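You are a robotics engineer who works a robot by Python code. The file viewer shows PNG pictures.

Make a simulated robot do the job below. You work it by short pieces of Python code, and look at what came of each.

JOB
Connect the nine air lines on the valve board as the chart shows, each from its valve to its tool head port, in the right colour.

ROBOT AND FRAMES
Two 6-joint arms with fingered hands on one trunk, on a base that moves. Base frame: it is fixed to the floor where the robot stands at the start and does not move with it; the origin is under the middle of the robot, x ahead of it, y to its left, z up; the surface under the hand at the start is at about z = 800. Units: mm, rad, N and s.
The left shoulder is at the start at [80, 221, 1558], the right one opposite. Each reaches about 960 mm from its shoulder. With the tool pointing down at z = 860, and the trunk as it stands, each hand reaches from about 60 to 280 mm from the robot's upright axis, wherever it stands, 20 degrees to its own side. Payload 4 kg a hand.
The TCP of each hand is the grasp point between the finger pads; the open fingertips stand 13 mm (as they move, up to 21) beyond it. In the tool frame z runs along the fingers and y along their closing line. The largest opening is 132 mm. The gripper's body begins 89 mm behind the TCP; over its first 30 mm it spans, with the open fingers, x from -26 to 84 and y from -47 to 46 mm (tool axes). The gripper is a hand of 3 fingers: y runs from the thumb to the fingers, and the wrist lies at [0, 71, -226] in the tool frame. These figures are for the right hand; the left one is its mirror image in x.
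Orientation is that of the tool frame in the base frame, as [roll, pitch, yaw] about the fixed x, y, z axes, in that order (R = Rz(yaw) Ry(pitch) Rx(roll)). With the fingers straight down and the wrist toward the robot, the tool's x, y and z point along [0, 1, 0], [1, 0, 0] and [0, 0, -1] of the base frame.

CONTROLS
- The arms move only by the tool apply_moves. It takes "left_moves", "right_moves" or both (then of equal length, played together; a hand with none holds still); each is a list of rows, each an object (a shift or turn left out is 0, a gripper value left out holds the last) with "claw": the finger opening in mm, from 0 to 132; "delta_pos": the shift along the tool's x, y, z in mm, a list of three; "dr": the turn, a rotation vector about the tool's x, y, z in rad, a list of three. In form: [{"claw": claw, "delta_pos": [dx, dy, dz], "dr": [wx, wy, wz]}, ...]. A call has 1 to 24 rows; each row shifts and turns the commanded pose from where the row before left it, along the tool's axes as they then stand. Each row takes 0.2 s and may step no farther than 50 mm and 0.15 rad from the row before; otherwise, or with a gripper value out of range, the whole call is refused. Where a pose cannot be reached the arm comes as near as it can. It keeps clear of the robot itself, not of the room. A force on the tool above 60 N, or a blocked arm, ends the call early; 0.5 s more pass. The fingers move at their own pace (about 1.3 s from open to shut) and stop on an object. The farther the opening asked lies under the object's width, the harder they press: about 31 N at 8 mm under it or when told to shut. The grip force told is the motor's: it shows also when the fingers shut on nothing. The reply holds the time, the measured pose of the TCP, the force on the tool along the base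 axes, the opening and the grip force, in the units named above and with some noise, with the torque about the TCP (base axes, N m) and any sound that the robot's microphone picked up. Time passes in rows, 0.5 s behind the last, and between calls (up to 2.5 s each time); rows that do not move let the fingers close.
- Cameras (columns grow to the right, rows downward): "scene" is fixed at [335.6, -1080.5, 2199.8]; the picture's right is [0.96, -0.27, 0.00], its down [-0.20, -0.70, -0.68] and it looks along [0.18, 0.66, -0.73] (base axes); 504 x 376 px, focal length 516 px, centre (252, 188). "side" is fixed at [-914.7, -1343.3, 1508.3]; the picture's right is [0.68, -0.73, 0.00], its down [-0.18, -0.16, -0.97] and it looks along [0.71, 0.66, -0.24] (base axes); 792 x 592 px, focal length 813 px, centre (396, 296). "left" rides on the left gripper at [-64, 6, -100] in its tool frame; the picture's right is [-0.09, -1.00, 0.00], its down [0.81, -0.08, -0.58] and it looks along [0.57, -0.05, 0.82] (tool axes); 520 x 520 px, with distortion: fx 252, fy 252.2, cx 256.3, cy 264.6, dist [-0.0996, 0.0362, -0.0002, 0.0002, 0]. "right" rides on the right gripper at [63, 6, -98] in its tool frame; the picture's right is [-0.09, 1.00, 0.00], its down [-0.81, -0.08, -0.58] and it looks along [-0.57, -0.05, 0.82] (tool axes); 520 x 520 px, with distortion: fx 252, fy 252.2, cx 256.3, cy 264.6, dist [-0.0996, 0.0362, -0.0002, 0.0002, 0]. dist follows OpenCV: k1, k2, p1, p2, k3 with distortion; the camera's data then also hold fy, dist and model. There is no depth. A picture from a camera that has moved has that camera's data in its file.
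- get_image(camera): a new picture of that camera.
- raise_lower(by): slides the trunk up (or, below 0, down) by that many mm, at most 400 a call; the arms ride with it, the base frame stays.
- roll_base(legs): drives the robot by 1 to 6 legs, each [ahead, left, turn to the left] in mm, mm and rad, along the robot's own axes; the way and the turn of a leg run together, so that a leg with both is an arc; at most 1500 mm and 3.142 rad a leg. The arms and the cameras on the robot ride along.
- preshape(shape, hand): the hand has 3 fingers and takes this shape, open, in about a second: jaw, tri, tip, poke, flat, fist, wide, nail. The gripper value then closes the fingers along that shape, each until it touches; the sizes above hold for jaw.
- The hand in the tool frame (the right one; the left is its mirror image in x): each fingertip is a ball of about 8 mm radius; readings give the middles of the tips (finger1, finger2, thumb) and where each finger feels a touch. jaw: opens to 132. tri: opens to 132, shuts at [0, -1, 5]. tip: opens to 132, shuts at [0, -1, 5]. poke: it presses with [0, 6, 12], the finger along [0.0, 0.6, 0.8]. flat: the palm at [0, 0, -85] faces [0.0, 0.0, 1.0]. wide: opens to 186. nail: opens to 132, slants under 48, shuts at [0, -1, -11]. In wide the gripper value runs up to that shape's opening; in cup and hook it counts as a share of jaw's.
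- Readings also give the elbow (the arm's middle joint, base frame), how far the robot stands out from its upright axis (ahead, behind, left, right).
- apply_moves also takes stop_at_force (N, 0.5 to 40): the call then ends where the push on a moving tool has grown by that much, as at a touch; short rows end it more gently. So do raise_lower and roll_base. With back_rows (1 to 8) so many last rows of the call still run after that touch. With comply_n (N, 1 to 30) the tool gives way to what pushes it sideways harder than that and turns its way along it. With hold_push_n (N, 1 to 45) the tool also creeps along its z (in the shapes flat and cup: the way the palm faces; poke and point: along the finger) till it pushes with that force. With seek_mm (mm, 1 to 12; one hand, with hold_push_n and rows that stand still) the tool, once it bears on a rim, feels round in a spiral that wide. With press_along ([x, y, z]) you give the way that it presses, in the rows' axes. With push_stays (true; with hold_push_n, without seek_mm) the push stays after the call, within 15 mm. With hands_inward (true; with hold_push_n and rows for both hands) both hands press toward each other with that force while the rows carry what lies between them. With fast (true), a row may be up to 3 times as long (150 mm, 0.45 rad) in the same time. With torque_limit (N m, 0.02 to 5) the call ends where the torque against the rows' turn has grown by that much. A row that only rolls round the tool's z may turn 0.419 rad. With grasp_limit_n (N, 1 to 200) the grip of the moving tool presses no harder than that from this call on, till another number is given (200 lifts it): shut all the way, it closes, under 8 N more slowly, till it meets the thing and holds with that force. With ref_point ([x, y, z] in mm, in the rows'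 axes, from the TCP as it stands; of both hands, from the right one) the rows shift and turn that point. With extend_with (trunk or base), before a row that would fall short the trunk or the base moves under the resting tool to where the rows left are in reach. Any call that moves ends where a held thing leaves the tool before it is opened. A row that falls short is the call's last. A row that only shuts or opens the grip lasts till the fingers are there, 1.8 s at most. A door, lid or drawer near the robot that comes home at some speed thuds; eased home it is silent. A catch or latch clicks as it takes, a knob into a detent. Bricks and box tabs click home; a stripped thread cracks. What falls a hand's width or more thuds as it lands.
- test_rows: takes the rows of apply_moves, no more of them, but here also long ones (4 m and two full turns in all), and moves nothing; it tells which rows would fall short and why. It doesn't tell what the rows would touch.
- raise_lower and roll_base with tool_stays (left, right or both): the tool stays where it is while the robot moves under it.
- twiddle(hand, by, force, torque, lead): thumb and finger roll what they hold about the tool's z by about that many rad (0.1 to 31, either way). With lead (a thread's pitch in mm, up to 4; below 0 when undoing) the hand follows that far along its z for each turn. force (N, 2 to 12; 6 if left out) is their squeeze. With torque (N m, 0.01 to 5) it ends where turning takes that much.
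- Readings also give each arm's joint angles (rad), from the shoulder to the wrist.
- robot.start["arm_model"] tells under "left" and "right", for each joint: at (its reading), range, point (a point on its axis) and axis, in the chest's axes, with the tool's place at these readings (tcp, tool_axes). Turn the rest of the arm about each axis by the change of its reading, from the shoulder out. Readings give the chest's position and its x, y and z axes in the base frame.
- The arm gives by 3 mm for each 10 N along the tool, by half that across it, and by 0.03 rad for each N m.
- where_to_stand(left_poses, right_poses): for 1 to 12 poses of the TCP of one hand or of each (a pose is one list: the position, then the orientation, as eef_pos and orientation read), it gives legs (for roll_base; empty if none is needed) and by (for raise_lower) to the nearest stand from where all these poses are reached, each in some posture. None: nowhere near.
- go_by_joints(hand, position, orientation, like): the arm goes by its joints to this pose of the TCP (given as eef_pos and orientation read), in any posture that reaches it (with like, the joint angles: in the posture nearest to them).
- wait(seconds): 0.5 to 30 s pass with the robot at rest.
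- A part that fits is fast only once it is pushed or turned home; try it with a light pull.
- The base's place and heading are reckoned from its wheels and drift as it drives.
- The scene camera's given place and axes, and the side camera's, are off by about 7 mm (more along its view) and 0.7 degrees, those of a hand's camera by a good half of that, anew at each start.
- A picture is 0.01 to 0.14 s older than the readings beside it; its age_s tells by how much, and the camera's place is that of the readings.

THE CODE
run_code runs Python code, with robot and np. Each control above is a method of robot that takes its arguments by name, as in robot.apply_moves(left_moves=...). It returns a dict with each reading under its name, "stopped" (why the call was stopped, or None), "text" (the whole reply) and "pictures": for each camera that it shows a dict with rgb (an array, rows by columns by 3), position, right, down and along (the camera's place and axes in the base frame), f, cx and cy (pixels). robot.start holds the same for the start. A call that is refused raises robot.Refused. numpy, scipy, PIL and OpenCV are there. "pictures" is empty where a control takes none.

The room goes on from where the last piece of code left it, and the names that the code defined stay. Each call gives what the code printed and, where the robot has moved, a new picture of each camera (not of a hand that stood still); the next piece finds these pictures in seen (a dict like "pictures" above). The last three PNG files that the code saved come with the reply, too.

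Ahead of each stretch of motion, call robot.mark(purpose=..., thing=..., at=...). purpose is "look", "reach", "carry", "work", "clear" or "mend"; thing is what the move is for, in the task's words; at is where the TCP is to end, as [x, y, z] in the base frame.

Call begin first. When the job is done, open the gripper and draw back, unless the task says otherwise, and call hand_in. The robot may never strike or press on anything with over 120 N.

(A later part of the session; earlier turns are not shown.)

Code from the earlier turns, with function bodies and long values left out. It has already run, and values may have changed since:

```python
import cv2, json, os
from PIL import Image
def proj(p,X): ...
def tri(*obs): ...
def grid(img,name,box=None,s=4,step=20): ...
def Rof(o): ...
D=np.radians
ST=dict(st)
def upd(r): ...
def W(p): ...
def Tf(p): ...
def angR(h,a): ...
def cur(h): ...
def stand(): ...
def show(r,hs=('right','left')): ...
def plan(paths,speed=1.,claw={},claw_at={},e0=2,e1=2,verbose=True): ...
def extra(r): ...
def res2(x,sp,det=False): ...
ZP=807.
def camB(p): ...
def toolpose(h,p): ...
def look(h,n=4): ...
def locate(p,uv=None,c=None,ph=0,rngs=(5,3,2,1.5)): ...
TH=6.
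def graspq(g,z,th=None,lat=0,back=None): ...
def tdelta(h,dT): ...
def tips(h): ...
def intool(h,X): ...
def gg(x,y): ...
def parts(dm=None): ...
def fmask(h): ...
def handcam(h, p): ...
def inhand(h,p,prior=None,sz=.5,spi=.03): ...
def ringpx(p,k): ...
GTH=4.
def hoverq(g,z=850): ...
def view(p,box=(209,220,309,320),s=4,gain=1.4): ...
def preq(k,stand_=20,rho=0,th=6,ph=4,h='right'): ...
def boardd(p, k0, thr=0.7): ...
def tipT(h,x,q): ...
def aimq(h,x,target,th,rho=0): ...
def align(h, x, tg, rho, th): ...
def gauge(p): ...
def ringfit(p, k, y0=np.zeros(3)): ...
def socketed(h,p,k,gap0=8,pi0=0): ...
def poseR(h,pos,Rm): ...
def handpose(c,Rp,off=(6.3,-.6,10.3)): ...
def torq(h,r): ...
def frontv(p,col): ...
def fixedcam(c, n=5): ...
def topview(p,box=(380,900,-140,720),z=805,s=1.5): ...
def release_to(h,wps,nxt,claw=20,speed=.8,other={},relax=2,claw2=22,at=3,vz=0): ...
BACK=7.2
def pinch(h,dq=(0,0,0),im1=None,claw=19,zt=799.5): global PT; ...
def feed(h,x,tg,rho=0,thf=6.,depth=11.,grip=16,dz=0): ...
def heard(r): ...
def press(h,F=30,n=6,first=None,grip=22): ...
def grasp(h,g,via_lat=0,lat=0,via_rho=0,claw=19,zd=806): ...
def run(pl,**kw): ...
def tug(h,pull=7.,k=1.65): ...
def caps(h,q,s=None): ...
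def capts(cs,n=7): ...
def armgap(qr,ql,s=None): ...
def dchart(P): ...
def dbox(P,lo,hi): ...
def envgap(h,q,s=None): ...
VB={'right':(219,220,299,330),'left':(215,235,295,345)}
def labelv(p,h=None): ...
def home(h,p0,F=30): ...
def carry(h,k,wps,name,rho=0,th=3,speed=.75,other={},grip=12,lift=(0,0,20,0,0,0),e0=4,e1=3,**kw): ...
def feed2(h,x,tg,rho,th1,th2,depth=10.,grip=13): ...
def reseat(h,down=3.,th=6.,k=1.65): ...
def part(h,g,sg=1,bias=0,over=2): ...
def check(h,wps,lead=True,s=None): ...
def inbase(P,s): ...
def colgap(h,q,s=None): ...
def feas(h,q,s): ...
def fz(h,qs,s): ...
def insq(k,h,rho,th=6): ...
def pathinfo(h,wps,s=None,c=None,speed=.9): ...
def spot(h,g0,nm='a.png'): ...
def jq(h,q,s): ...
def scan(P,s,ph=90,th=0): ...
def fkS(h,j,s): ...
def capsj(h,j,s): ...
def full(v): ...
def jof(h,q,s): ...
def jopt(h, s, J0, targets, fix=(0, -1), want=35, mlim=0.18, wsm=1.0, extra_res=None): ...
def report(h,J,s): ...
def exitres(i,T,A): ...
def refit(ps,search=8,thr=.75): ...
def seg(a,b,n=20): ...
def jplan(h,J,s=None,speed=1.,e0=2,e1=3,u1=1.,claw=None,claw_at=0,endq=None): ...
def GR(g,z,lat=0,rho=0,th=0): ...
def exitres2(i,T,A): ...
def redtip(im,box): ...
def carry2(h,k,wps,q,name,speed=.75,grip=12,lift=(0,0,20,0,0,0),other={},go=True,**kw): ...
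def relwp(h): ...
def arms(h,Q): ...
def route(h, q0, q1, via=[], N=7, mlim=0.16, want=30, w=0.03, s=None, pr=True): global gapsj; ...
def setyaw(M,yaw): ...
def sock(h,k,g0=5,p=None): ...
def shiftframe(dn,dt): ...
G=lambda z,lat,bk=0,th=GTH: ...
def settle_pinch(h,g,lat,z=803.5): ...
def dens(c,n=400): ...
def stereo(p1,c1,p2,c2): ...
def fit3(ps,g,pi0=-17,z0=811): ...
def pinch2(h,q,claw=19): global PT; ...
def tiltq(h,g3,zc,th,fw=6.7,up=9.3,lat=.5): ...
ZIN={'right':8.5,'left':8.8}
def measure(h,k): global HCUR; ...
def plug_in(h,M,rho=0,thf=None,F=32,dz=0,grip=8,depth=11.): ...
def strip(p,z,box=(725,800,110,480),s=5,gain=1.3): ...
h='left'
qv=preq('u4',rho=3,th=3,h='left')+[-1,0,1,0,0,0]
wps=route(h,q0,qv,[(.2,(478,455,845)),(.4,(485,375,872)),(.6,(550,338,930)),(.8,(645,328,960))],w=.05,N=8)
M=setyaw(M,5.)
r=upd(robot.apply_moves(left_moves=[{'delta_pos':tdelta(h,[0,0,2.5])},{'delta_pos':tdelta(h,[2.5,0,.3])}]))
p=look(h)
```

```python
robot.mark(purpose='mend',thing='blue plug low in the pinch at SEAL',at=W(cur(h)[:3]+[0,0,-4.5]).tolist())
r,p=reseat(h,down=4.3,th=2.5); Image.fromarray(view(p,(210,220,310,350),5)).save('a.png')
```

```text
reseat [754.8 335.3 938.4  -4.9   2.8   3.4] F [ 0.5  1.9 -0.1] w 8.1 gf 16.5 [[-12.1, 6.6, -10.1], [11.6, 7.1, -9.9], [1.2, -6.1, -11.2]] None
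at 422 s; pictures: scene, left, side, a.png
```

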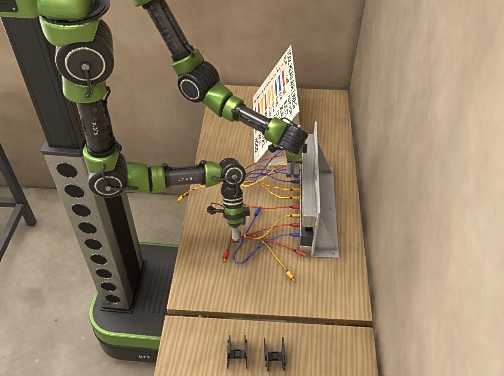

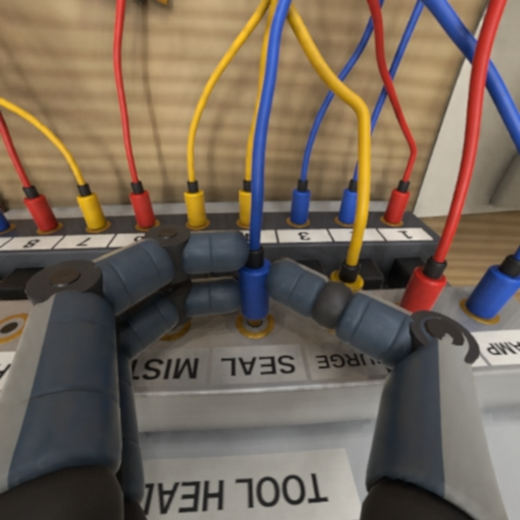

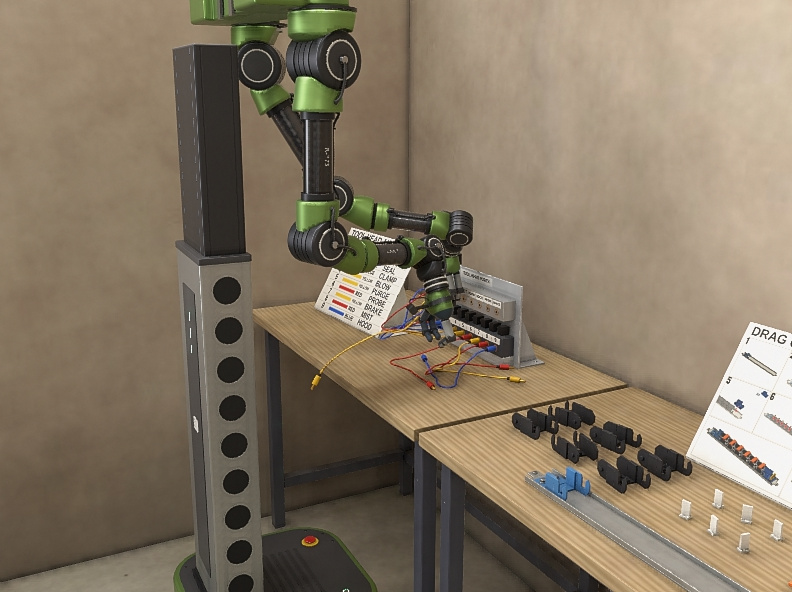

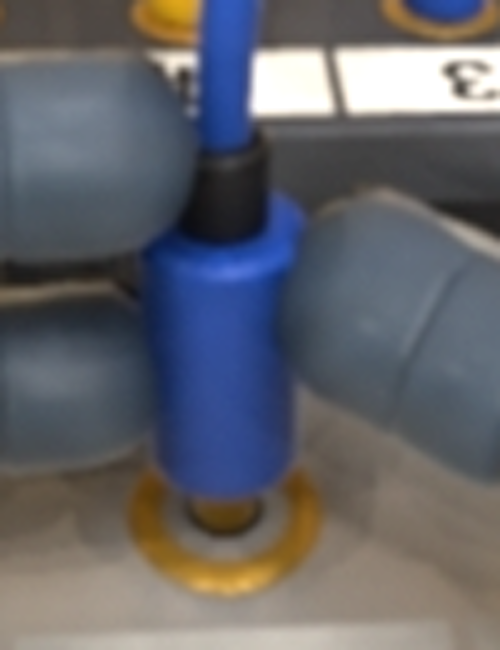

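```python
def home(h,p0,F=32,pull=3.):
    r,p1=press(h,F); ims=[p0,p1]
    if heard(r): r,p2=tug(h,pull); ims.append(p2)
    Image.fromarray(np.hstack([view(q_,VB[h],4,1.5) for q_ in ims])).save('a.png'); return r
robot.mark(purpose='work',thing='blue plug into SEAL',at=W(cur(h)[:3]+[9,0,0]).tolist())
r=home(h,p)
```

```text
pressed [764.5 336.  937.2  -5.    2.6   3.8] F [-26.2   1.4   4.3] [-0.07 -0.31 -0.02] w 8.8 gf 22.2 [[-12.1, 5.5, -10.8], [11.0, 7.7, -10.8], [-0.4, -5.4, -12.1]] None ['heard: snap'] label 346.4
tug 17.7 [763.2 335.8 936.9  -4.8   2.7   3.1] moved -1.3 F [3.6 3.1 2.6] w 8.9 gf 21.9 None [] label 323.0
at 425 s; pictures: scene, left, side, a.png
```

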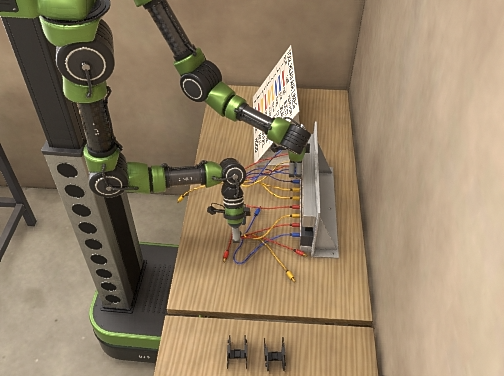

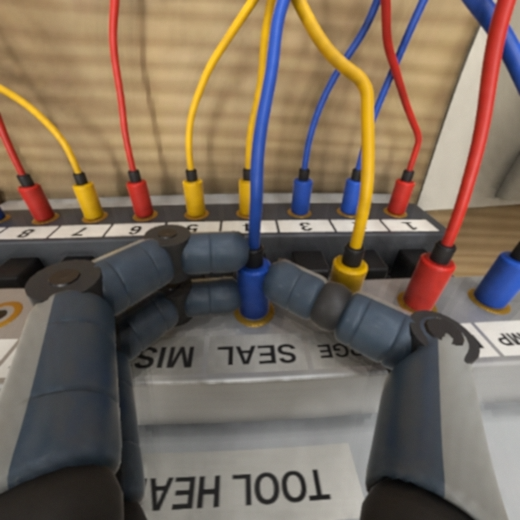

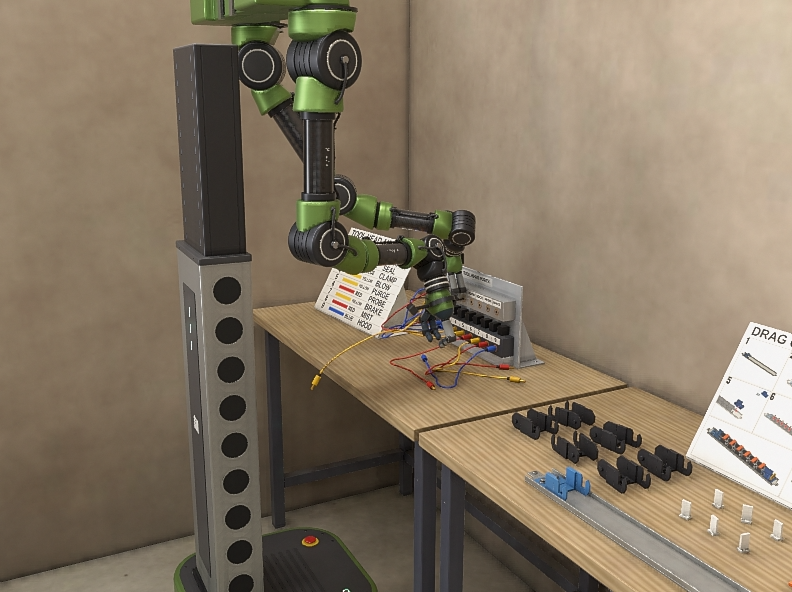

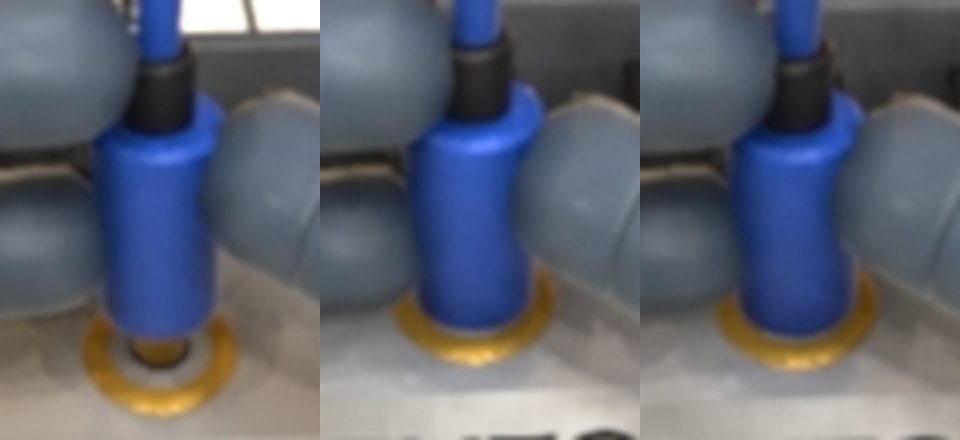

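```python
sc=fixedcam('scene',10); sd=fixedcam('side',10); pT1=look('right',6)
grid(sc['rgb'],'a.png',(165,150,305,290),8,10); grid(sd['rgb'],'b.png',(300,290,530,400),6,10); grid(np.clip(pT1['rgb']*1.2,0,255).astype(np.uint8),'c.png',(140,120,380,380),4.5 and 4,20)
```

```text
at 425 s; pictures: a.png, b.png, c.png
```

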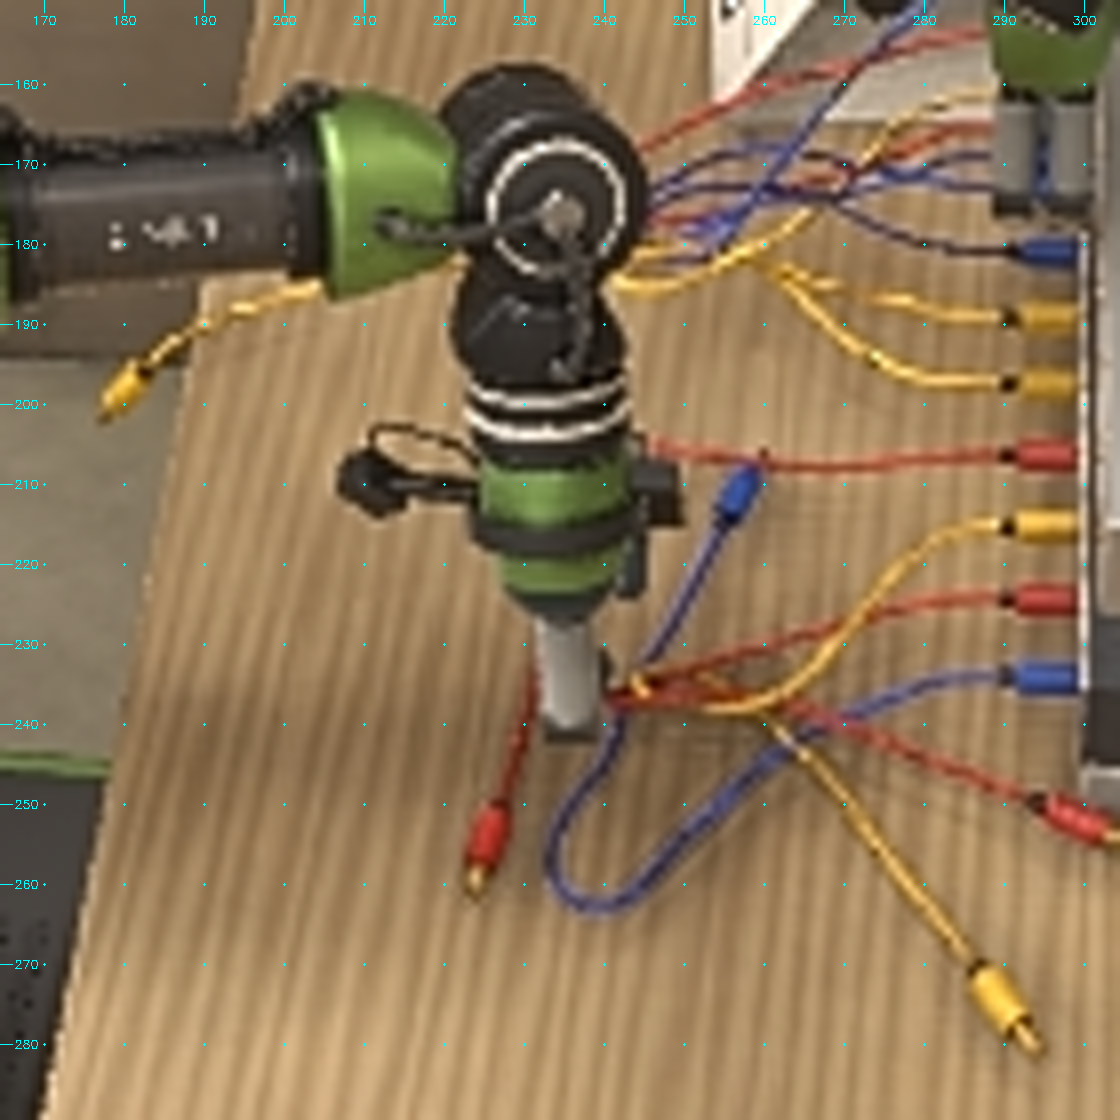

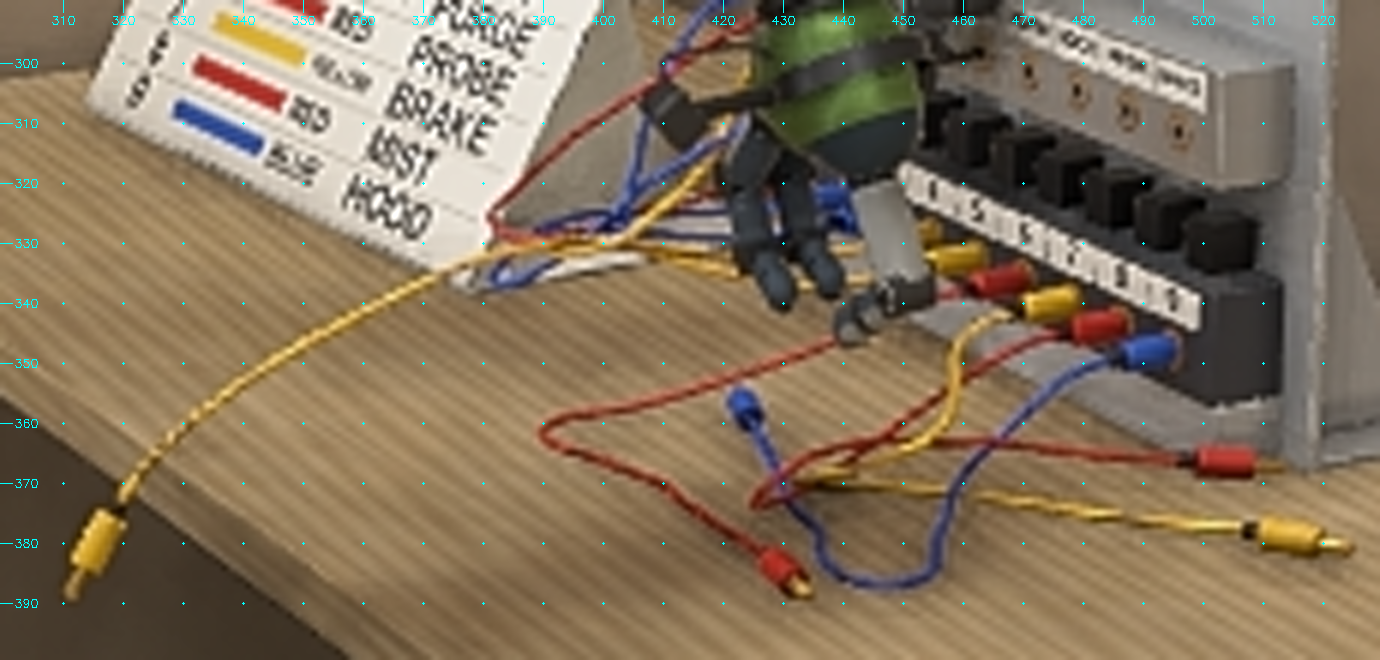

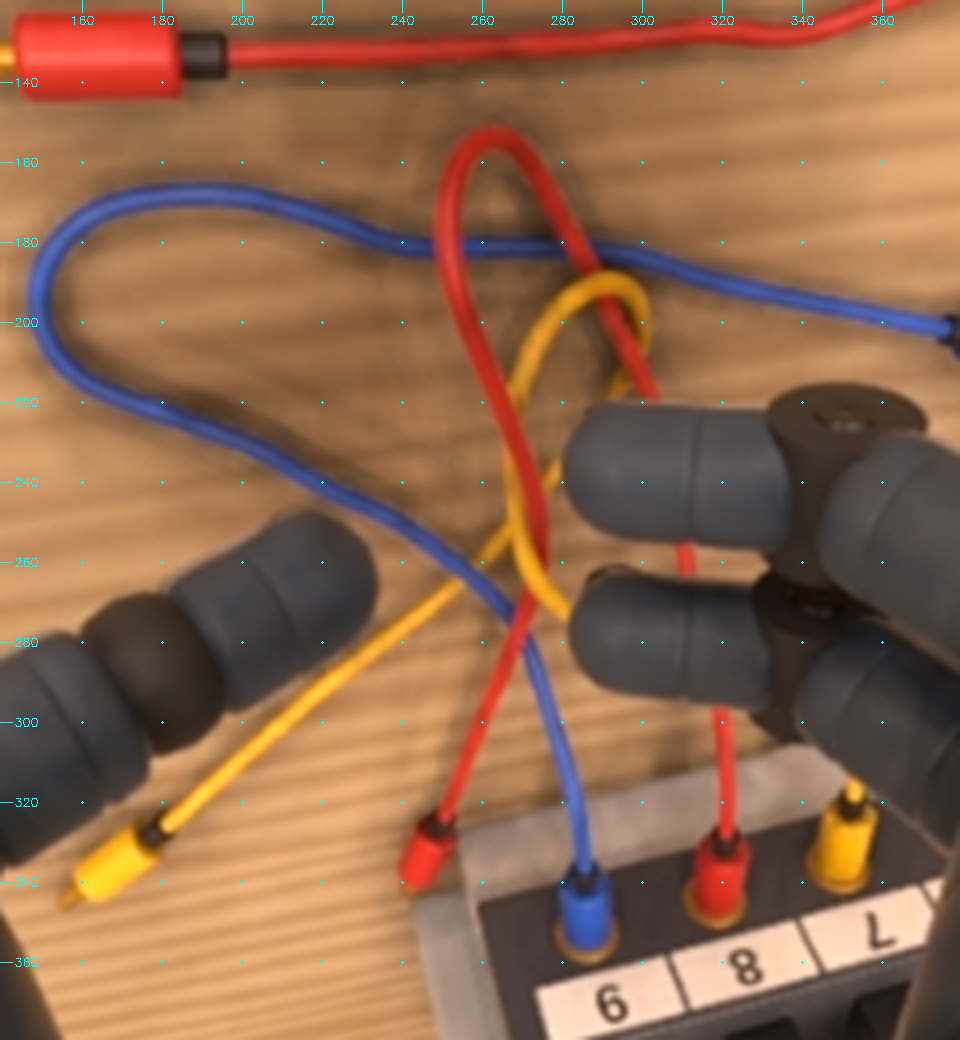

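```python
print('R2 tail'); print(stereo(pT1,[(253,200),(262,215),(273,245),(272,275),(266,289),(260,303),(254,316),(249,327),(246,337)],sd,[(426,372),(433,366),(442,363.5),(452,362.8),(464,363.5),(480,365),(497,366.5),(503,366.6),(510,367)]))
print(Tf(tri((pT1,(246,336)),(sd,(503.5,366.5)),(sc,(298.7,252)))[0]).round(1),Tf(tri((pT1,(249,327.5)),(sd,(497.5,366.4)),(sc,(294.3,249.8)))[0]).round(1))
print('B1'); print(stereo(pT1,[(285,330),(280,305),(270,278),(255,263),(238,249),(215,238)],sd,[(486,349.5),(477,353),(468,360),(461,368),(457,376),(454,384)]))
print('Y3'); print(stereo(sc,[(179.5,198.5),(182.7,196),(186,193),(190,190),(196,187.3),(203,185.3)],sd,[(312,388),(316,379),(319.5,373.5),(327,363),(338,354),(352,346),(368,338)]))
print(Tf(tri((sc,(179.8,198.4)),(sd,(316,379.5)))[0]).round(1),Tf(tri((sc,(177.3,202)),(sd,(311.3,389)))[0]).round(1),Tf(tri((sc,(182.6,196.1)),(sd,(319.3,374)))[0]).round(1))
```

```text
R2 tail
[[587.4 118.1 837.    0.1]
 [601.3 123.4 836.4   0.3]
 [633.2 130.5 833.1   0.3]
 [673.1 128.6 827.    0.3]
 [694.1 121.7 823.7   0.1]
 [717.4 113.9 820.2   0. ]
 [742.9 105.1 816.    0.1]
 [766.1  96.7 813.1   0.3]
 [788.   90.1 811.4   0.1]]
[783.6  91.  812.8] [768.8  97.7 812.8]
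B1
[[736.5 132.8 848.8   0.2]
 [707.9 131.9 837.2   0.3]
 [681.7 127.3 822.    0.1]
 [664.1 115.5 815.2   0.1]
 [648.6 102.5 807.9   0.1]
 [632.7  84.3 805.6   0. ]]
Y3
[[347.8 331.2 768.1   0.1]
 [355.6 352.2 759.1   0. ]
 [379.3 311.9 822.3   0. ]
 [376.3 392.1 750.6   0. ]
 [411.5 339.8 825.    0.1]
 [437.1 342.3 835.1   0. ]]
[349.3 330.2 769.9] [336.9 334.4 743.9] [360.1 331.6 782.7]
at 425 s; pictures: none, as the robot has not moved
```

```python
def lineq(h,P,a,dz=12.,dy=-1): return np.r_[np.array(P,float)-angR(h,a)@np.array([0,dy,-dz]),a]
s=stand(); PY3=np.array([420,341,828.])
for a in([185,-15,0],[185,-10,-10],[5,15,0],[185,0,0]):
    q=lineq('left',PY3,a); print(a,q.round(),feas('left',q,s),feas('left',q+[0,0,45,0,0,0],s),jq('left',q,s),armgap(cur('right'),q))
q=lineq('right',[718,113.5,820],[-18,-8,32]); print(q.round(1),feas('right',q,s),envgap('right',q),jq('right',q,s))
for S in((262,235,D(-5),1576),(270,250,D(-8),1560),(280,240,D(-5),1576)):
    print(np.round(S,2),'Y2b',feas('right',hoverq((757,5,-55),797),S),'R2b',feas('right',hoverq((615,-15,-103),840),S),'R1a',feas('right',hoverq((543,62,-97),835),S),'B1a',feas('right',hoverq((640,262,72),797),S),'u5',feas('right',insq('u5','right',20,3),S),'u9',feas('right',insq('u9','right',15,3),S),'u8',feas('right',insq('u8','right',9,3),S))
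    print('    left Y3a',feas('left',hoverq((485,595,110),830)+[0,0,0,0,0,-4],S),feas('left',hoverq((485,595,110),798),S),'u6',feas('left',insq('u6','left',2,3),S),feas('left',preq('u6',rho=2,th=3,h='left'),S))
```

```text
[185, -15, 0] [423. 342. 816. 185. -15.   0.] (np.float64(0.59), 211, 159) (np.float64(0.53), 221, 159) [-0.74 -0.56  0.    1.61  0.67 -0.44  1.82] (194, 'f', 'cam')
[185, -10, -10] [422. 344. 817. 185. -10. -10.] (np.float64(0.66), 213, 159) (np.float64(0.61), 222, 159) [-0.8  -0.49  0.    1.62  0.32 -0.65  2.22] (174, 'f', 'cam')
[5, 15, 0] [423. 340. 816.   5.  15.   0.] (np.float64(0.22), 221, 144) (np.float64(0.1), 232, 144) [-1.13 -0.26  0.    1.43 -0.41 -1.79 -0.17] (112, 'fore', 'wrist')
[185, 0, 0] [420. 342. 816. 185.   0.   0.] (np.float64(0.67), 198, 119) (np.float64(0.62), 216, 128) [-0.46 -0.48  0.    1.6   0.79 -0.85  1.71] (182, 'f', 'body')
[718.6 120.8 810.5 -18.   -8.   32. ] (np.float64(0.11), 27, 187) (27, 'wrist', 'blocks') [-0.06  0.49  0.    0.46 -0.11 -1.11 -1.26]
[ 262.    235.     -0.09 1576.  ] Y2b (-1, -999, -999) R2b (np.float64(0.04), 100, 154) R1a (np.float64(0.07), 135, 103) B1a (np.float64(0.73), 78, 107) u5 (np.float64(0.37), 4, 165) u9 (np.float64(0.37), 4, 166) u8 (np.float64(0.31), 4, 166)
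    left Y3a (np.float64(0.19), 71, 60) (np.float64(0.22), 50, 91) u6 (np.float64(0.16), 4, 165) (np.float64(0.11), 39, 150)
[ 270.    250.     -0.14 1560.  ] Y2b (-1, -999, -999) R2b (np.float64(-0.01), 100, 151) R1a (np.float64(0.01), 135, 102) B1a (np.float64(0.84), 78, 105) u5 (np.float64(0.33), 4, 161) u9 (np.float64(0.34), 4, 164) u8 (np.float64(0.28), 4, 163)
    left Y3a (np.float64(0.16), 71, 35) (np.float64(0.18), 50, 64) u6 (np.float64(0.09), 4, 163) (np.float64(0.04), 39, 144)
[ 280.    240.     -0.09 1576.  ] Y2b (np.float64(-0.04), -23, 186) R2b (np.float64(0.03), 100, 139) R1a (np.float64(0.07), 135, 97) B1a (np.float64(0.79), 78, 104) u5 (np.float64(0.34), 4, 163) u9 (np.float64(0.36), 4, 156) u8 (np.float64(0.29), 4, 159)
    left Y3a (np.float64(0.21), 71, 45) (np.float64(0.23), 50, 75) u6 (np.float64(0.13), 4, 163) (np.float64(0.08), 39, 140)
at 425 s; pictures: none, as the robot has not moved
```

```python
h='left'; qH=lineq(h,PY3,[185,-15,0])+[8,0,45,0,0,0]
wl=route(h,relwp(h),qH,[(.22,(700,340,990)),(.5,(600,365,985)),(.78,(490,360,925))],N=8); Q=pathinfo(h,[relwp(h)]+wl); print(arms(h,Q))
```

```text
[[724 341 979  15  20  -9]
 [680 349 990  31  27 -26]
 [628 362 989  53  21 -42]
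 [572 367 975  90  -2 -49]
 [517 365 944 128 -23 -38]
 [470 358 905 156 -26 -18]
 [431 342 861 185 -15   0]]
margin [0.3, 0.24, 0.22, 0.22, 0.22, 0.21, 0.22, 0.24, 0.27, 0.3, 0.35, 0.39, 0.42, 0.46, 0.52, 0.55, 0.55, 0.55, 0.55, 0.56, 0.57, 0.56, 0.55, 0.54, 0.53, 0.53, 0.53, 0.53, 0.54, 0.54, 0.54]
env [7, 17, 23, 28, 34, 43, 55, 68, 82, 95, 110, 125, 140, 151, 155, 159, 164, 169, 172, 176, 180, 183, 186, 189, 193, 196, 200, 204, 209, 213, 214]
col [175, 173, 170, 167, 163, 148, 133, 119, 109, 103, 100, 101, 106, 111, 117, 127, 137, 143, 148, 153, 156, 156, 157, 157, 158, 159, 159, 159, 159, 159, 159]
(66, 'wrist', 'wrist')
at 425 s; pictures: none, as the robot has not moved
```

```python
r=release_to(h,wl,'dangling yellow line of valve 4',relax=2,speed=1.,claw2=16); show(r,[h]); pA=look(h,6)
grid(np.clip(pA['rgb']*1.2,0,255).astype(np.uint8),'a.png',(160,0,360,340),3)
sc=fixedcam('scene',6); sd=fixedcam('side',6); grid(sd['rgb'],'b.png',(300,290,440,400),7,10)
```

```text
left rows 29 margins [0.29, 0.24, 0.22, 0.22, 0.21, 0.21, 0.23, 0.26, 0.29, 0.34, 0.39, 0.42, 0.46, 0.53, 0.55, 0.54, 0.55, 0.56, 0.57, 0.57, 0.56, 0.55, 0.53, 0.53, 0.53, 0.53, 0.54, 0.54, 0.54]
t 434.0 stopped: None
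  left [ 431.6  343.9  857.8 -174.9  -15.     0. ] F [ 0.192 -0.251  0.4  ] w 15.8 gf 0.1 [[-11.8, 16.3, -10.9], [12.1, 15.6, -10.9], [0.2, -16.5, -12.3]] q [-0.679, -0.595, 0.0, 1.772, 0.585, -0.571, 1.885]
at 434 s; pictures: scene, left, side, a.png, b.png
```

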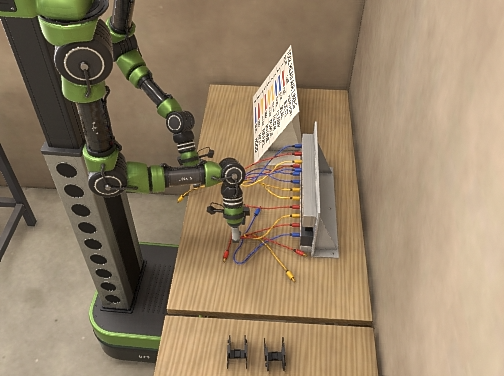

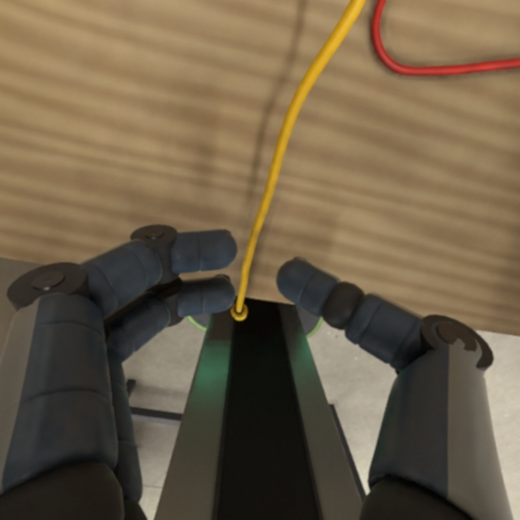

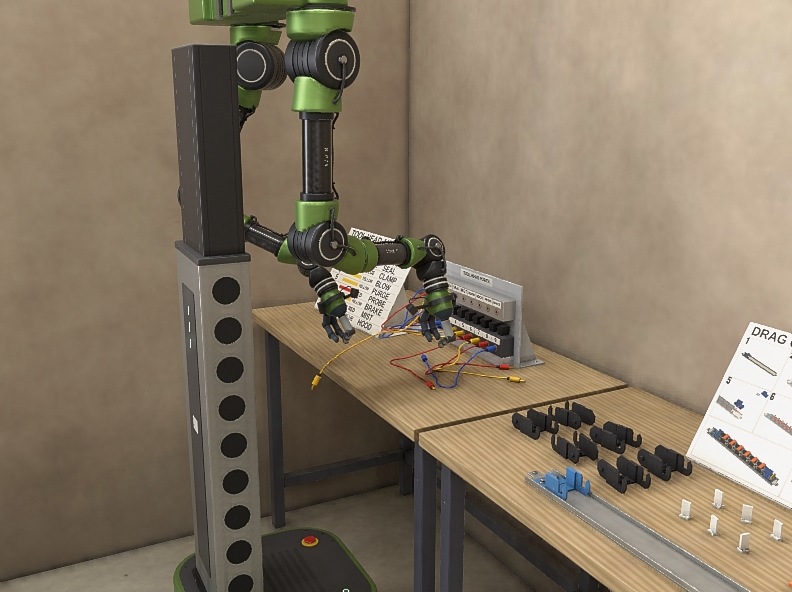

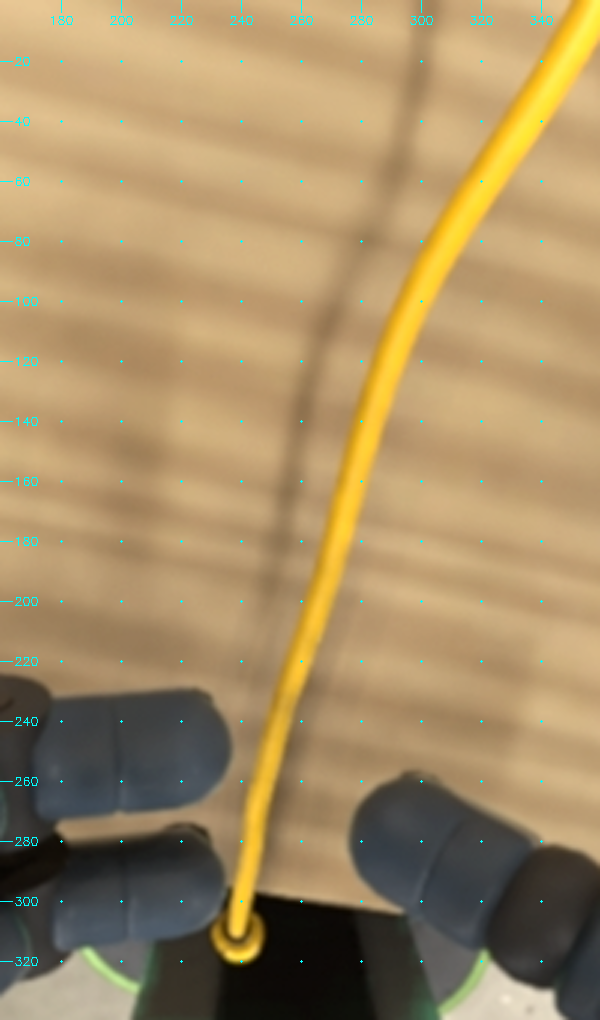

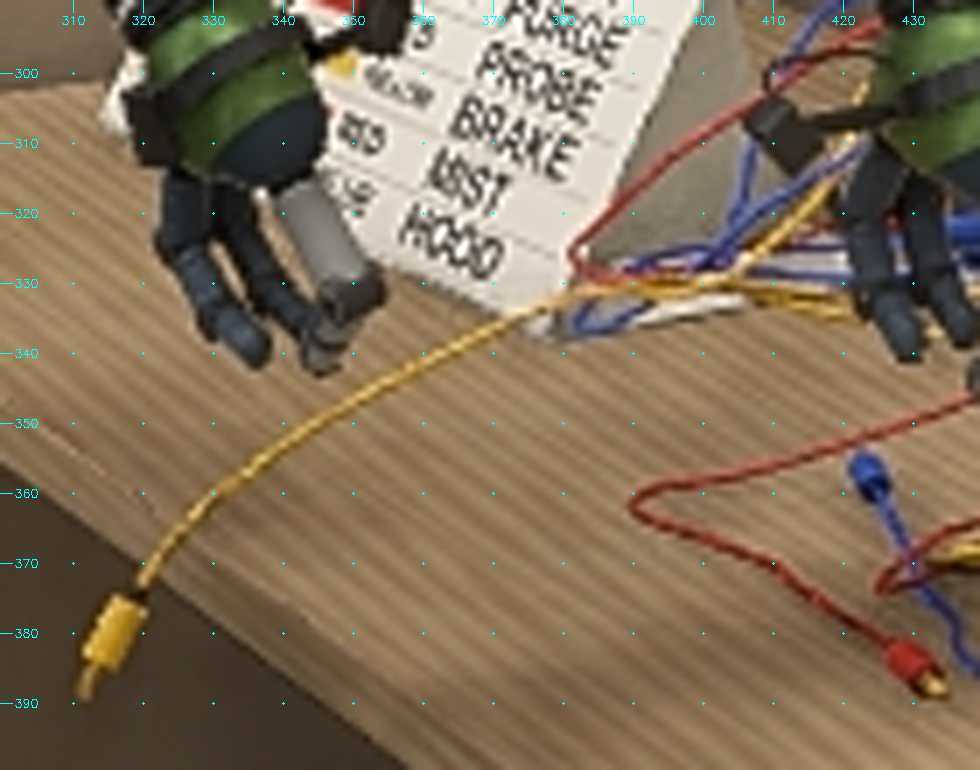

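```python
import inspect
print(cur('left'),cur('right'))
```

```text
[ 432.43   345.096  857.82  -174.933  -15.043    0.04 ] [584.168 108.348 896.1    -0.156   6.033  11.944]
at 434 s; pictures: none, as the robot has not moved
```

```python
cA=[(356,0),(322,58),(300,90),(285,130),(275,172),(265,205),(255,237),(246,265),(240,300)]
cS=[(320,373),(327,363),(338,354),(352,346),(368,337),(380,332)]
print(stereo(pA,cA,sd,cS))
im=pA['rgb'].copy()
for u in cA: cv2.circle(im,u,2,(255,0,255),-1)
s_=sd['rgb'].copy()
s2=cv2.resize(s_[290:420,270:400],(520,520),interpolation=cv2.INTER_CUBIC)
for u in cS: cv2.circle(s2,(int((u[0]-270+.5)*4),int((u[1]-290+.5)*4)),2,(255,0,255),-1)
Image.fromarray(np.hstack([im,s2])).save('a.png')
```

```text
[[524.8 331.6 872.5   0.5]
 [511.1 337.  866.1   0.1]
 [501.6 341.7 860.5   0.3]
 [488.5 343.7 854.4   0.4]
 [471.6 344.1 847.2   0.3]
 [455.7 345.3 840.3   0.3]
 [437.1 347.  832.3   0.4]
 [417.1 348.8 822.6   0. ]
 [377.8 347.6 793.6   0. ]]
at 434 s; pictures: a.png
```

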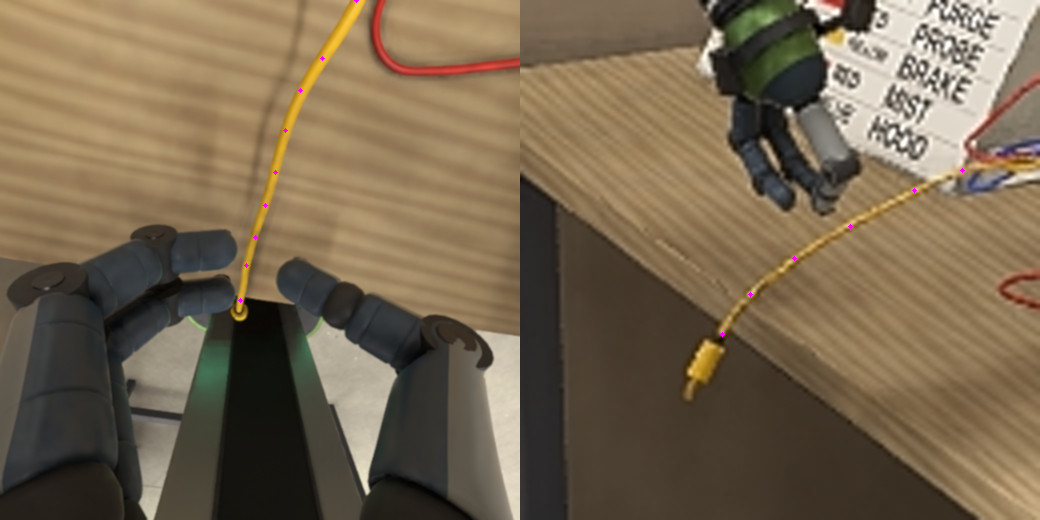

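```python
s=stand()
for a in ([185,-15,0],[182,-20,0],[180,-24,0]):
    q=lineq('left',[422,348.3,825],a); print(q.round(1),feas('left',q,s))
for q in ([440,385,870,170,0,0],[470,450,880,140,10,0],[500,520,860,115,22,0],[505,515,825,110,15,0],[500,505,815,110,10,0]):
    print(q,feas('left',q,s))
for g in ([485,595,110],[480,580,115],[470,570,125],[490,590,100]):
    q=graspq(np.array([g[0],g[1],ZP,g[2]]),800,th=GTH); print(g,feas('left',q,s))
print(GTH,TH,BACK,ZIN)
```

```text
[425.  349.6 813.4 185.  -15.    0. ] (np.float64(0.59), 206, 157)
[426.1 349.4 813.7 182.  -20.    0. ] (np.float64(0.58), 205, 159)
[426.9 349.3 814.  180.  -24.    0. ] (np.float64(0.57), 204, 156)
[440, 385, 870, 170, 0, 0] (np.float64(0.66), 181, 75)
[470, 450, 880, 140, 10, 0] (np.float64(0.08), 125, 77)
[500, 520, 860, 115, 22, 0] (np.float64(-0.07), 71, 121)
[505, 515, 825, 110, 15, 0] (np.float64(0.06), 52, 124)
[500, 505, 815, 110, 10, 0] (np.float64(0.11), 53, 118)
[485, 595, 110] (np.float64(0.16), 51, 135)
[480, 580, 115] (np.float64(0.16), 57, 126)
[470, 570, 125] (np.float64(0.16), 69, 116)
[490, 590, 100] (np.float64(0.17), 48, 131)
4.0 6.0 7.2 {'right': 11.4, 'left': 9.2}
at 434 s; pictures: none, as the robot has not moved
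```

```python
q=lineq('left',[422,348.3,825],[183,-19,0]); 
robot.mark(purpose='mend',thing='yellow air line whose plug hangs over the edge',at=W(q[:3]).tolist())
c=cur('left'); q[3]+=360*round((c[3]-q[3])/360)
w=q+[-2,0,18,0,0,0]
r=run(plan({'left':[w,q]},speed=.45,e0=1,e1=2,claw={'left':14},verbose=False)); extra(r)
p=look('left'); print(cur('left').round(1),r['left_wrist_force'],r.get('left_touch'),r['left_fingertips'])
sd2=fixedcam('side') if 'side' in inspect.getsource(fixedcam) or True else None
im=cv2.resize(p['rgb'][170:350,160:340],(520,520),interpolation=cv2.INTER_CUBIC)
s2=cv2.resize(sd2['rgb'][290:420,270:400],(520,520),interpolation=cv2.INTER_CUBIC)
Image.fromarray(np.hstack([im,s2])).save('a.png')
```

```text
> left joints allow a turn about the tool's z of: [5.76, 0.0]
[ 426.7  347.8  814.4 -176.9  -18.9    0.1] [0.6, 0.2, -1.2] None [[-11.0, 14.7, -11.4], [11.9, 15.3, -10.9], [-0.4, -16.4, -12.7]]
at 435 s; pictures: scene, left, side, a.png
```

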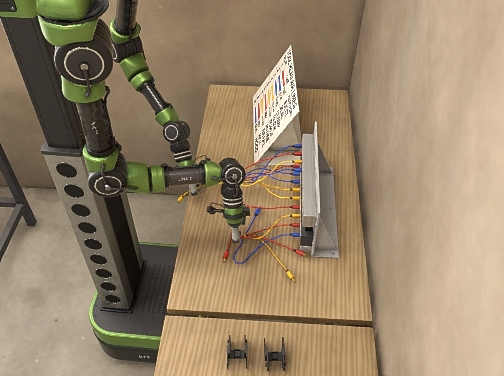

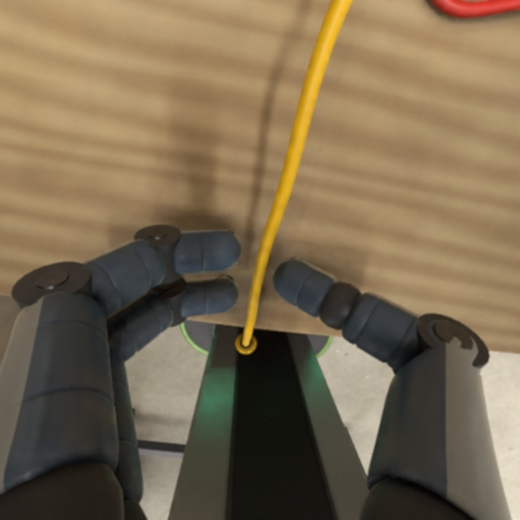

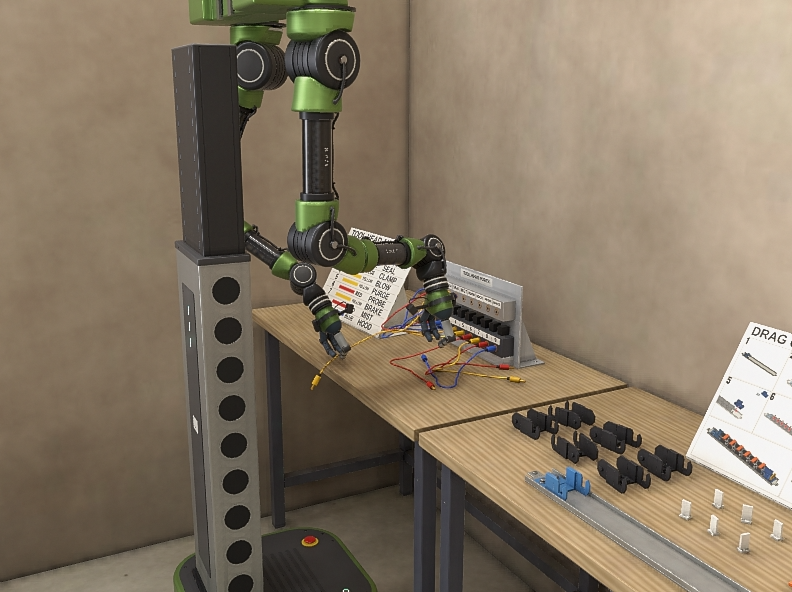

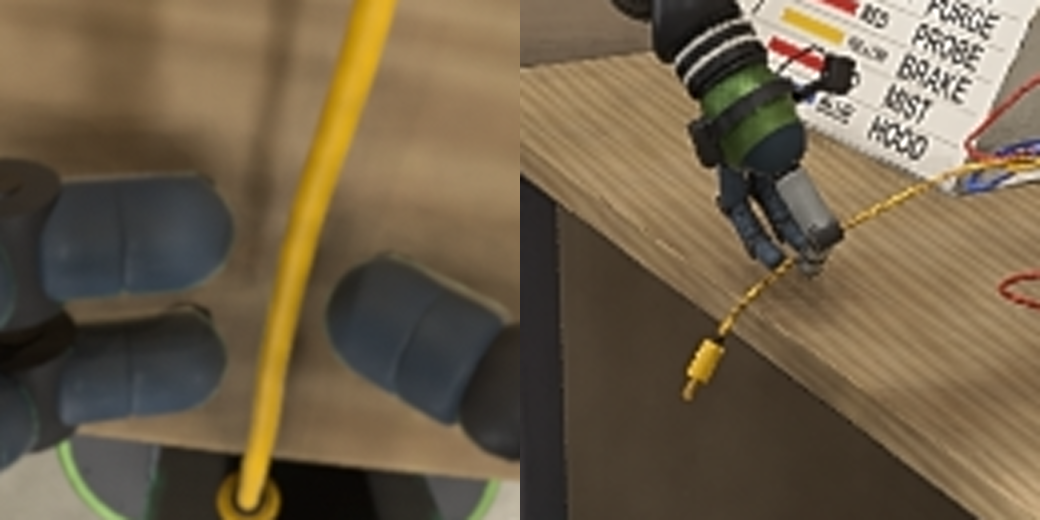

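```python
Rm=Rof(ST['left_orientation']); P0=np.array(ST['left_eef_pos'])
s2=cv2.resize(sd2['rgb'][325:385,305:365],(600,600),interpolation=cv2.INTER_CUBIC)
for c_ in ST['left_fingertips']:
    X=P0+Rm@np.array(c_); u=np.array(proj(sd2,X)).ravel(); print(Tf(X).round(1),u.round(1)); cv2.circle(s2,(int((u[0]-305+.5)*10),int((u[1]-325+.5)*10)),int(8*813/2100*10),(255,0,255),1)
Image.fromarray(s2).save('a.png')
cB=[(340,0),(315,80),(293,160),(280,205),(266,240),(258,275),(253,305),(249,330)]
L=stereo(p,cB,sd2,cS); print(L)
print([(Rm.T@(W(x[:3])-P0)).round(1).tolist() for x in L])
```

```text
[432.7 362.9 828.7] [339.6 350.7]
[411.1 362.3 820.8] [332.4 354.6]
[423.9 331.3 826.6] [341.3 355.1]
[[499.6 341.7 859.7   0.2]
 [486.3 343.1 853.8   0.3]
 [467.5 344.2 845.6   0.4]
 [453.6 345.3 839.6   0.1]
 [440.1 347.6 833.3   0.1]
 [424.2 348.1 826.4   0. ]
 [406.1 347.7 817.    0.2]
 [382.7 346.5 799.8   0.1]]
[[-83.2, -10.2, -19.4], [-68.8, -8.0, -18.1], [-48.4, -5.9, -16.4], [-33.4, -4.0, -15.2], [-18.7, -1.0, -13.6], [-1.5, 0.4, -12.2], [18.7, 1.0, -9.1], [46.4, 1.1, -0.4]]
at 435 s; pictures: a.png
```

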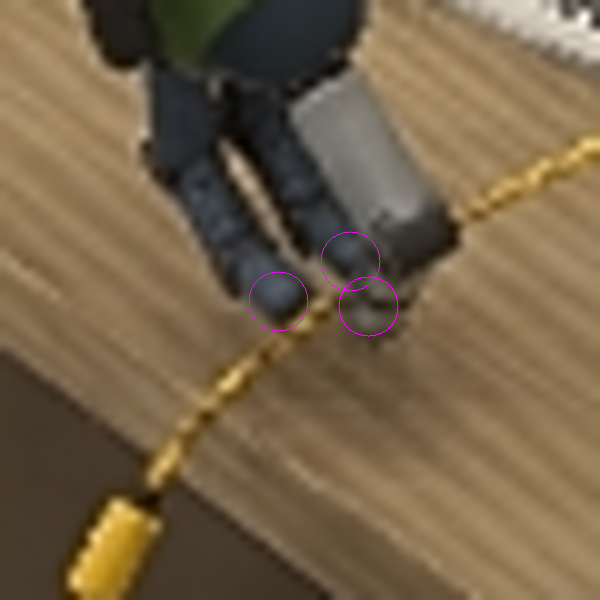

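```python
s=stand(); c=cur('left'); o=c[3]-183
wps=[np.array(x,float)+[0,0,0,o,0,0] for x in ([428,352,862,181,-10,0],[448,415,886,155,2,0],[478,490,872,128,10,0])]
Q=pathinfo('left',wps,speed=.6); print(arms('left',Q))
```

```text
margin [0.57, 0.56, 0.56, 0.58, 0.6, 0.63, 0.56, 0.45, 0.34, 0.26, 0.18, 0.11, 0.06, 0.02, -0.0, -0.01]
env [206, 208, 210, 205, 198, 191, 182, 174, 165, 155, 146, 137, 127, 116, 109, 106]
col [159, 155, 140, 116, 96, 81, 69, 61, 57, 57, 59, 63, 70, 77, 82, 84]
(183, 'f', 'th')
at 435 s; pictures: none, as the robot has not moved
```

```python
for P in ([478,490,872],[490,505,845],[495,505,815]):
  for ph in (135,120,105):
    print(P,ph,[(th,rho,float(feas('left',P+[ph,th,rho],s)[0])) for th in (0,10,20) for rho in (-15,0,15)])
```

```text
[478, 490, 872] 135 [(0, -15, 0.32), (0, 0, 0.06), (0, 15, -0.14), (10, -15, 0.24), (10, 0, 0.02), (10, 15, -0.17), (20, -15, 0.16), (20, 0, -0.03), (20, 15, -0.19)]
[478, 490, 872] 120 [(0, -15, 0.26), (0, 0, -0.01), (0, 15, -0.2), (10, -15, 0.2), (10, 0, -0.04), (10, 15, -0.22), (20, -15, 0.13), (20, 0, -0.08), (20, 15, -0.24)]
[478, 490, 872] 105 [(0, -15, 0.22), (0, 0, -0.05), (0, 15, -0.24), (10, -15, 0.19), (10, 0, -0.07), (10, 15, -0.25), (20, -15, 0.13), (20, 0, -0.1), (20, 15, -0.26)]
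[490, 505, 845] 135 [(0, -15, 0.37), (0, 0, 0.11), (0, 15, -0.08), (10, -15, 0.3), (10, 0, 0.07), (10, 15, -0.1), (20, -15, 0.22), (20, 0, 0.03), (20, 15, -0.11)]
[490, 505, 845] 120 [(0, -15, 0.31), (0, 0, 0.06), (0, 15, -0.13), (10, -15, 0.26), (10, 0, 0.03), (10, 15, -0.14), (20, -15, 0.2), (20, 0, -0.0), (20, 15, -0.15)]
[490, 505, 845] 105 [(0, -15, 0.28), (0, 0, 0.02), (0, 15, -0.16), (10, -15, 0.25), (10, 0, 0.01), (10, 15, -0.16), (20, -15, 0.2), (20, 0, -0.01), (20, 15, -0.16)]
[495, 505, 815] 135 [(0, -15, 0.45), (0, 0, 0.2), (0, 15, 0.02), (10, -15, 0.38), (10, 0, 0.16), (10, 15, 0.01), (20, -15, 0.31), (20, 0, 0.13), (20, 15, 0.01)]
[495, 505, 815] 120 [(0, -15, 0.4), (0, 0, 0.14), (0, 15, -0.02), (10, -15, 0.35), (10, 0, 0.12), (10, 15, -0.03), (20, -15, 0.29), (20, 0, 0.1), (20, 15, -0.02)]
[495, 505, 815] 105 [(0, -15, 0.37), (0, 0, 0.11), (0, 15, -0.05), (10, -15, 0.34), (10, 0, 0.1), (10, 15, -0.05), (20, -15, 0.29), (20, 0, 0.08), (20, 15, -0.04)]
at 435 s; pictures: none, as the robot has not moved
```

```python
r=upd(robot.apply_moves(left_moves=[{'delta_pos':[0,1,2.5]},{'claw':0},{}],grasp_limit_n=7)); extra(r)
print(r['left_grip_width'],r['left_fingertips'],r.get('left_touch'),r['left_wrist_force'])
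c=cur('left'); o=360*round((c[3]-183)/360)
wps=[np.array(x,float)+[0,0,0,o,0,0] for x in ([428,352,862,181,-10,0],[448,415,886,155,2,-6],[478,490,876,126,10,-14])]
robot.mark(purpose='mend',thing='yellow air line: lay its plug back on the table',at=W(wps[-1][:3]).tolist())
r=run(plan({'left':wps},speed=.55,e0=2,e1=3)); extra(r)
p=look('left'); print(cur('left').round(1),r['left_wrist_force'],r.get('left_touch'))
sd2=fixedcam('side')
s2=cv2.resize(sd2['rgb'][250:400,250:400],(520,520),interpolation=cv2.INTER_CUBIC)
Image.fromarray(np.hstack([p['rgb'],s2])).save('a.png')
```

```text
> left_mean force: [-0.04, 0.01, -0.17]
  > right_mean force: [0.15, -0.04, 0.05]
  > left joints allow a turn about the tool's z of: [5.76, 0.0]
0.0 [[-11.5, 4.3, -10.3], [11.7, 6.4, -9.4], [0.0, -7.9, -10.5]] None [0.1, -0.7, 0.4]
left rows 18 margins [0.57, 0.56, 0.56, 0.58, 0.6, 0.62, 0.64, 0.57, 0.48, 0.41, 0.35, 0.29, 0.25, 0.22, 0.2, 0.19, 0.19, 0.19]
  > left joints allow a turn about the tool's z of: [0.524, -1.92]
[479.9 490.9 875.4 125.7   9.9 -14.5] [0.5, -0.7, -0.6] None
at 441 s; pictures: scene, left, side, a.png
```

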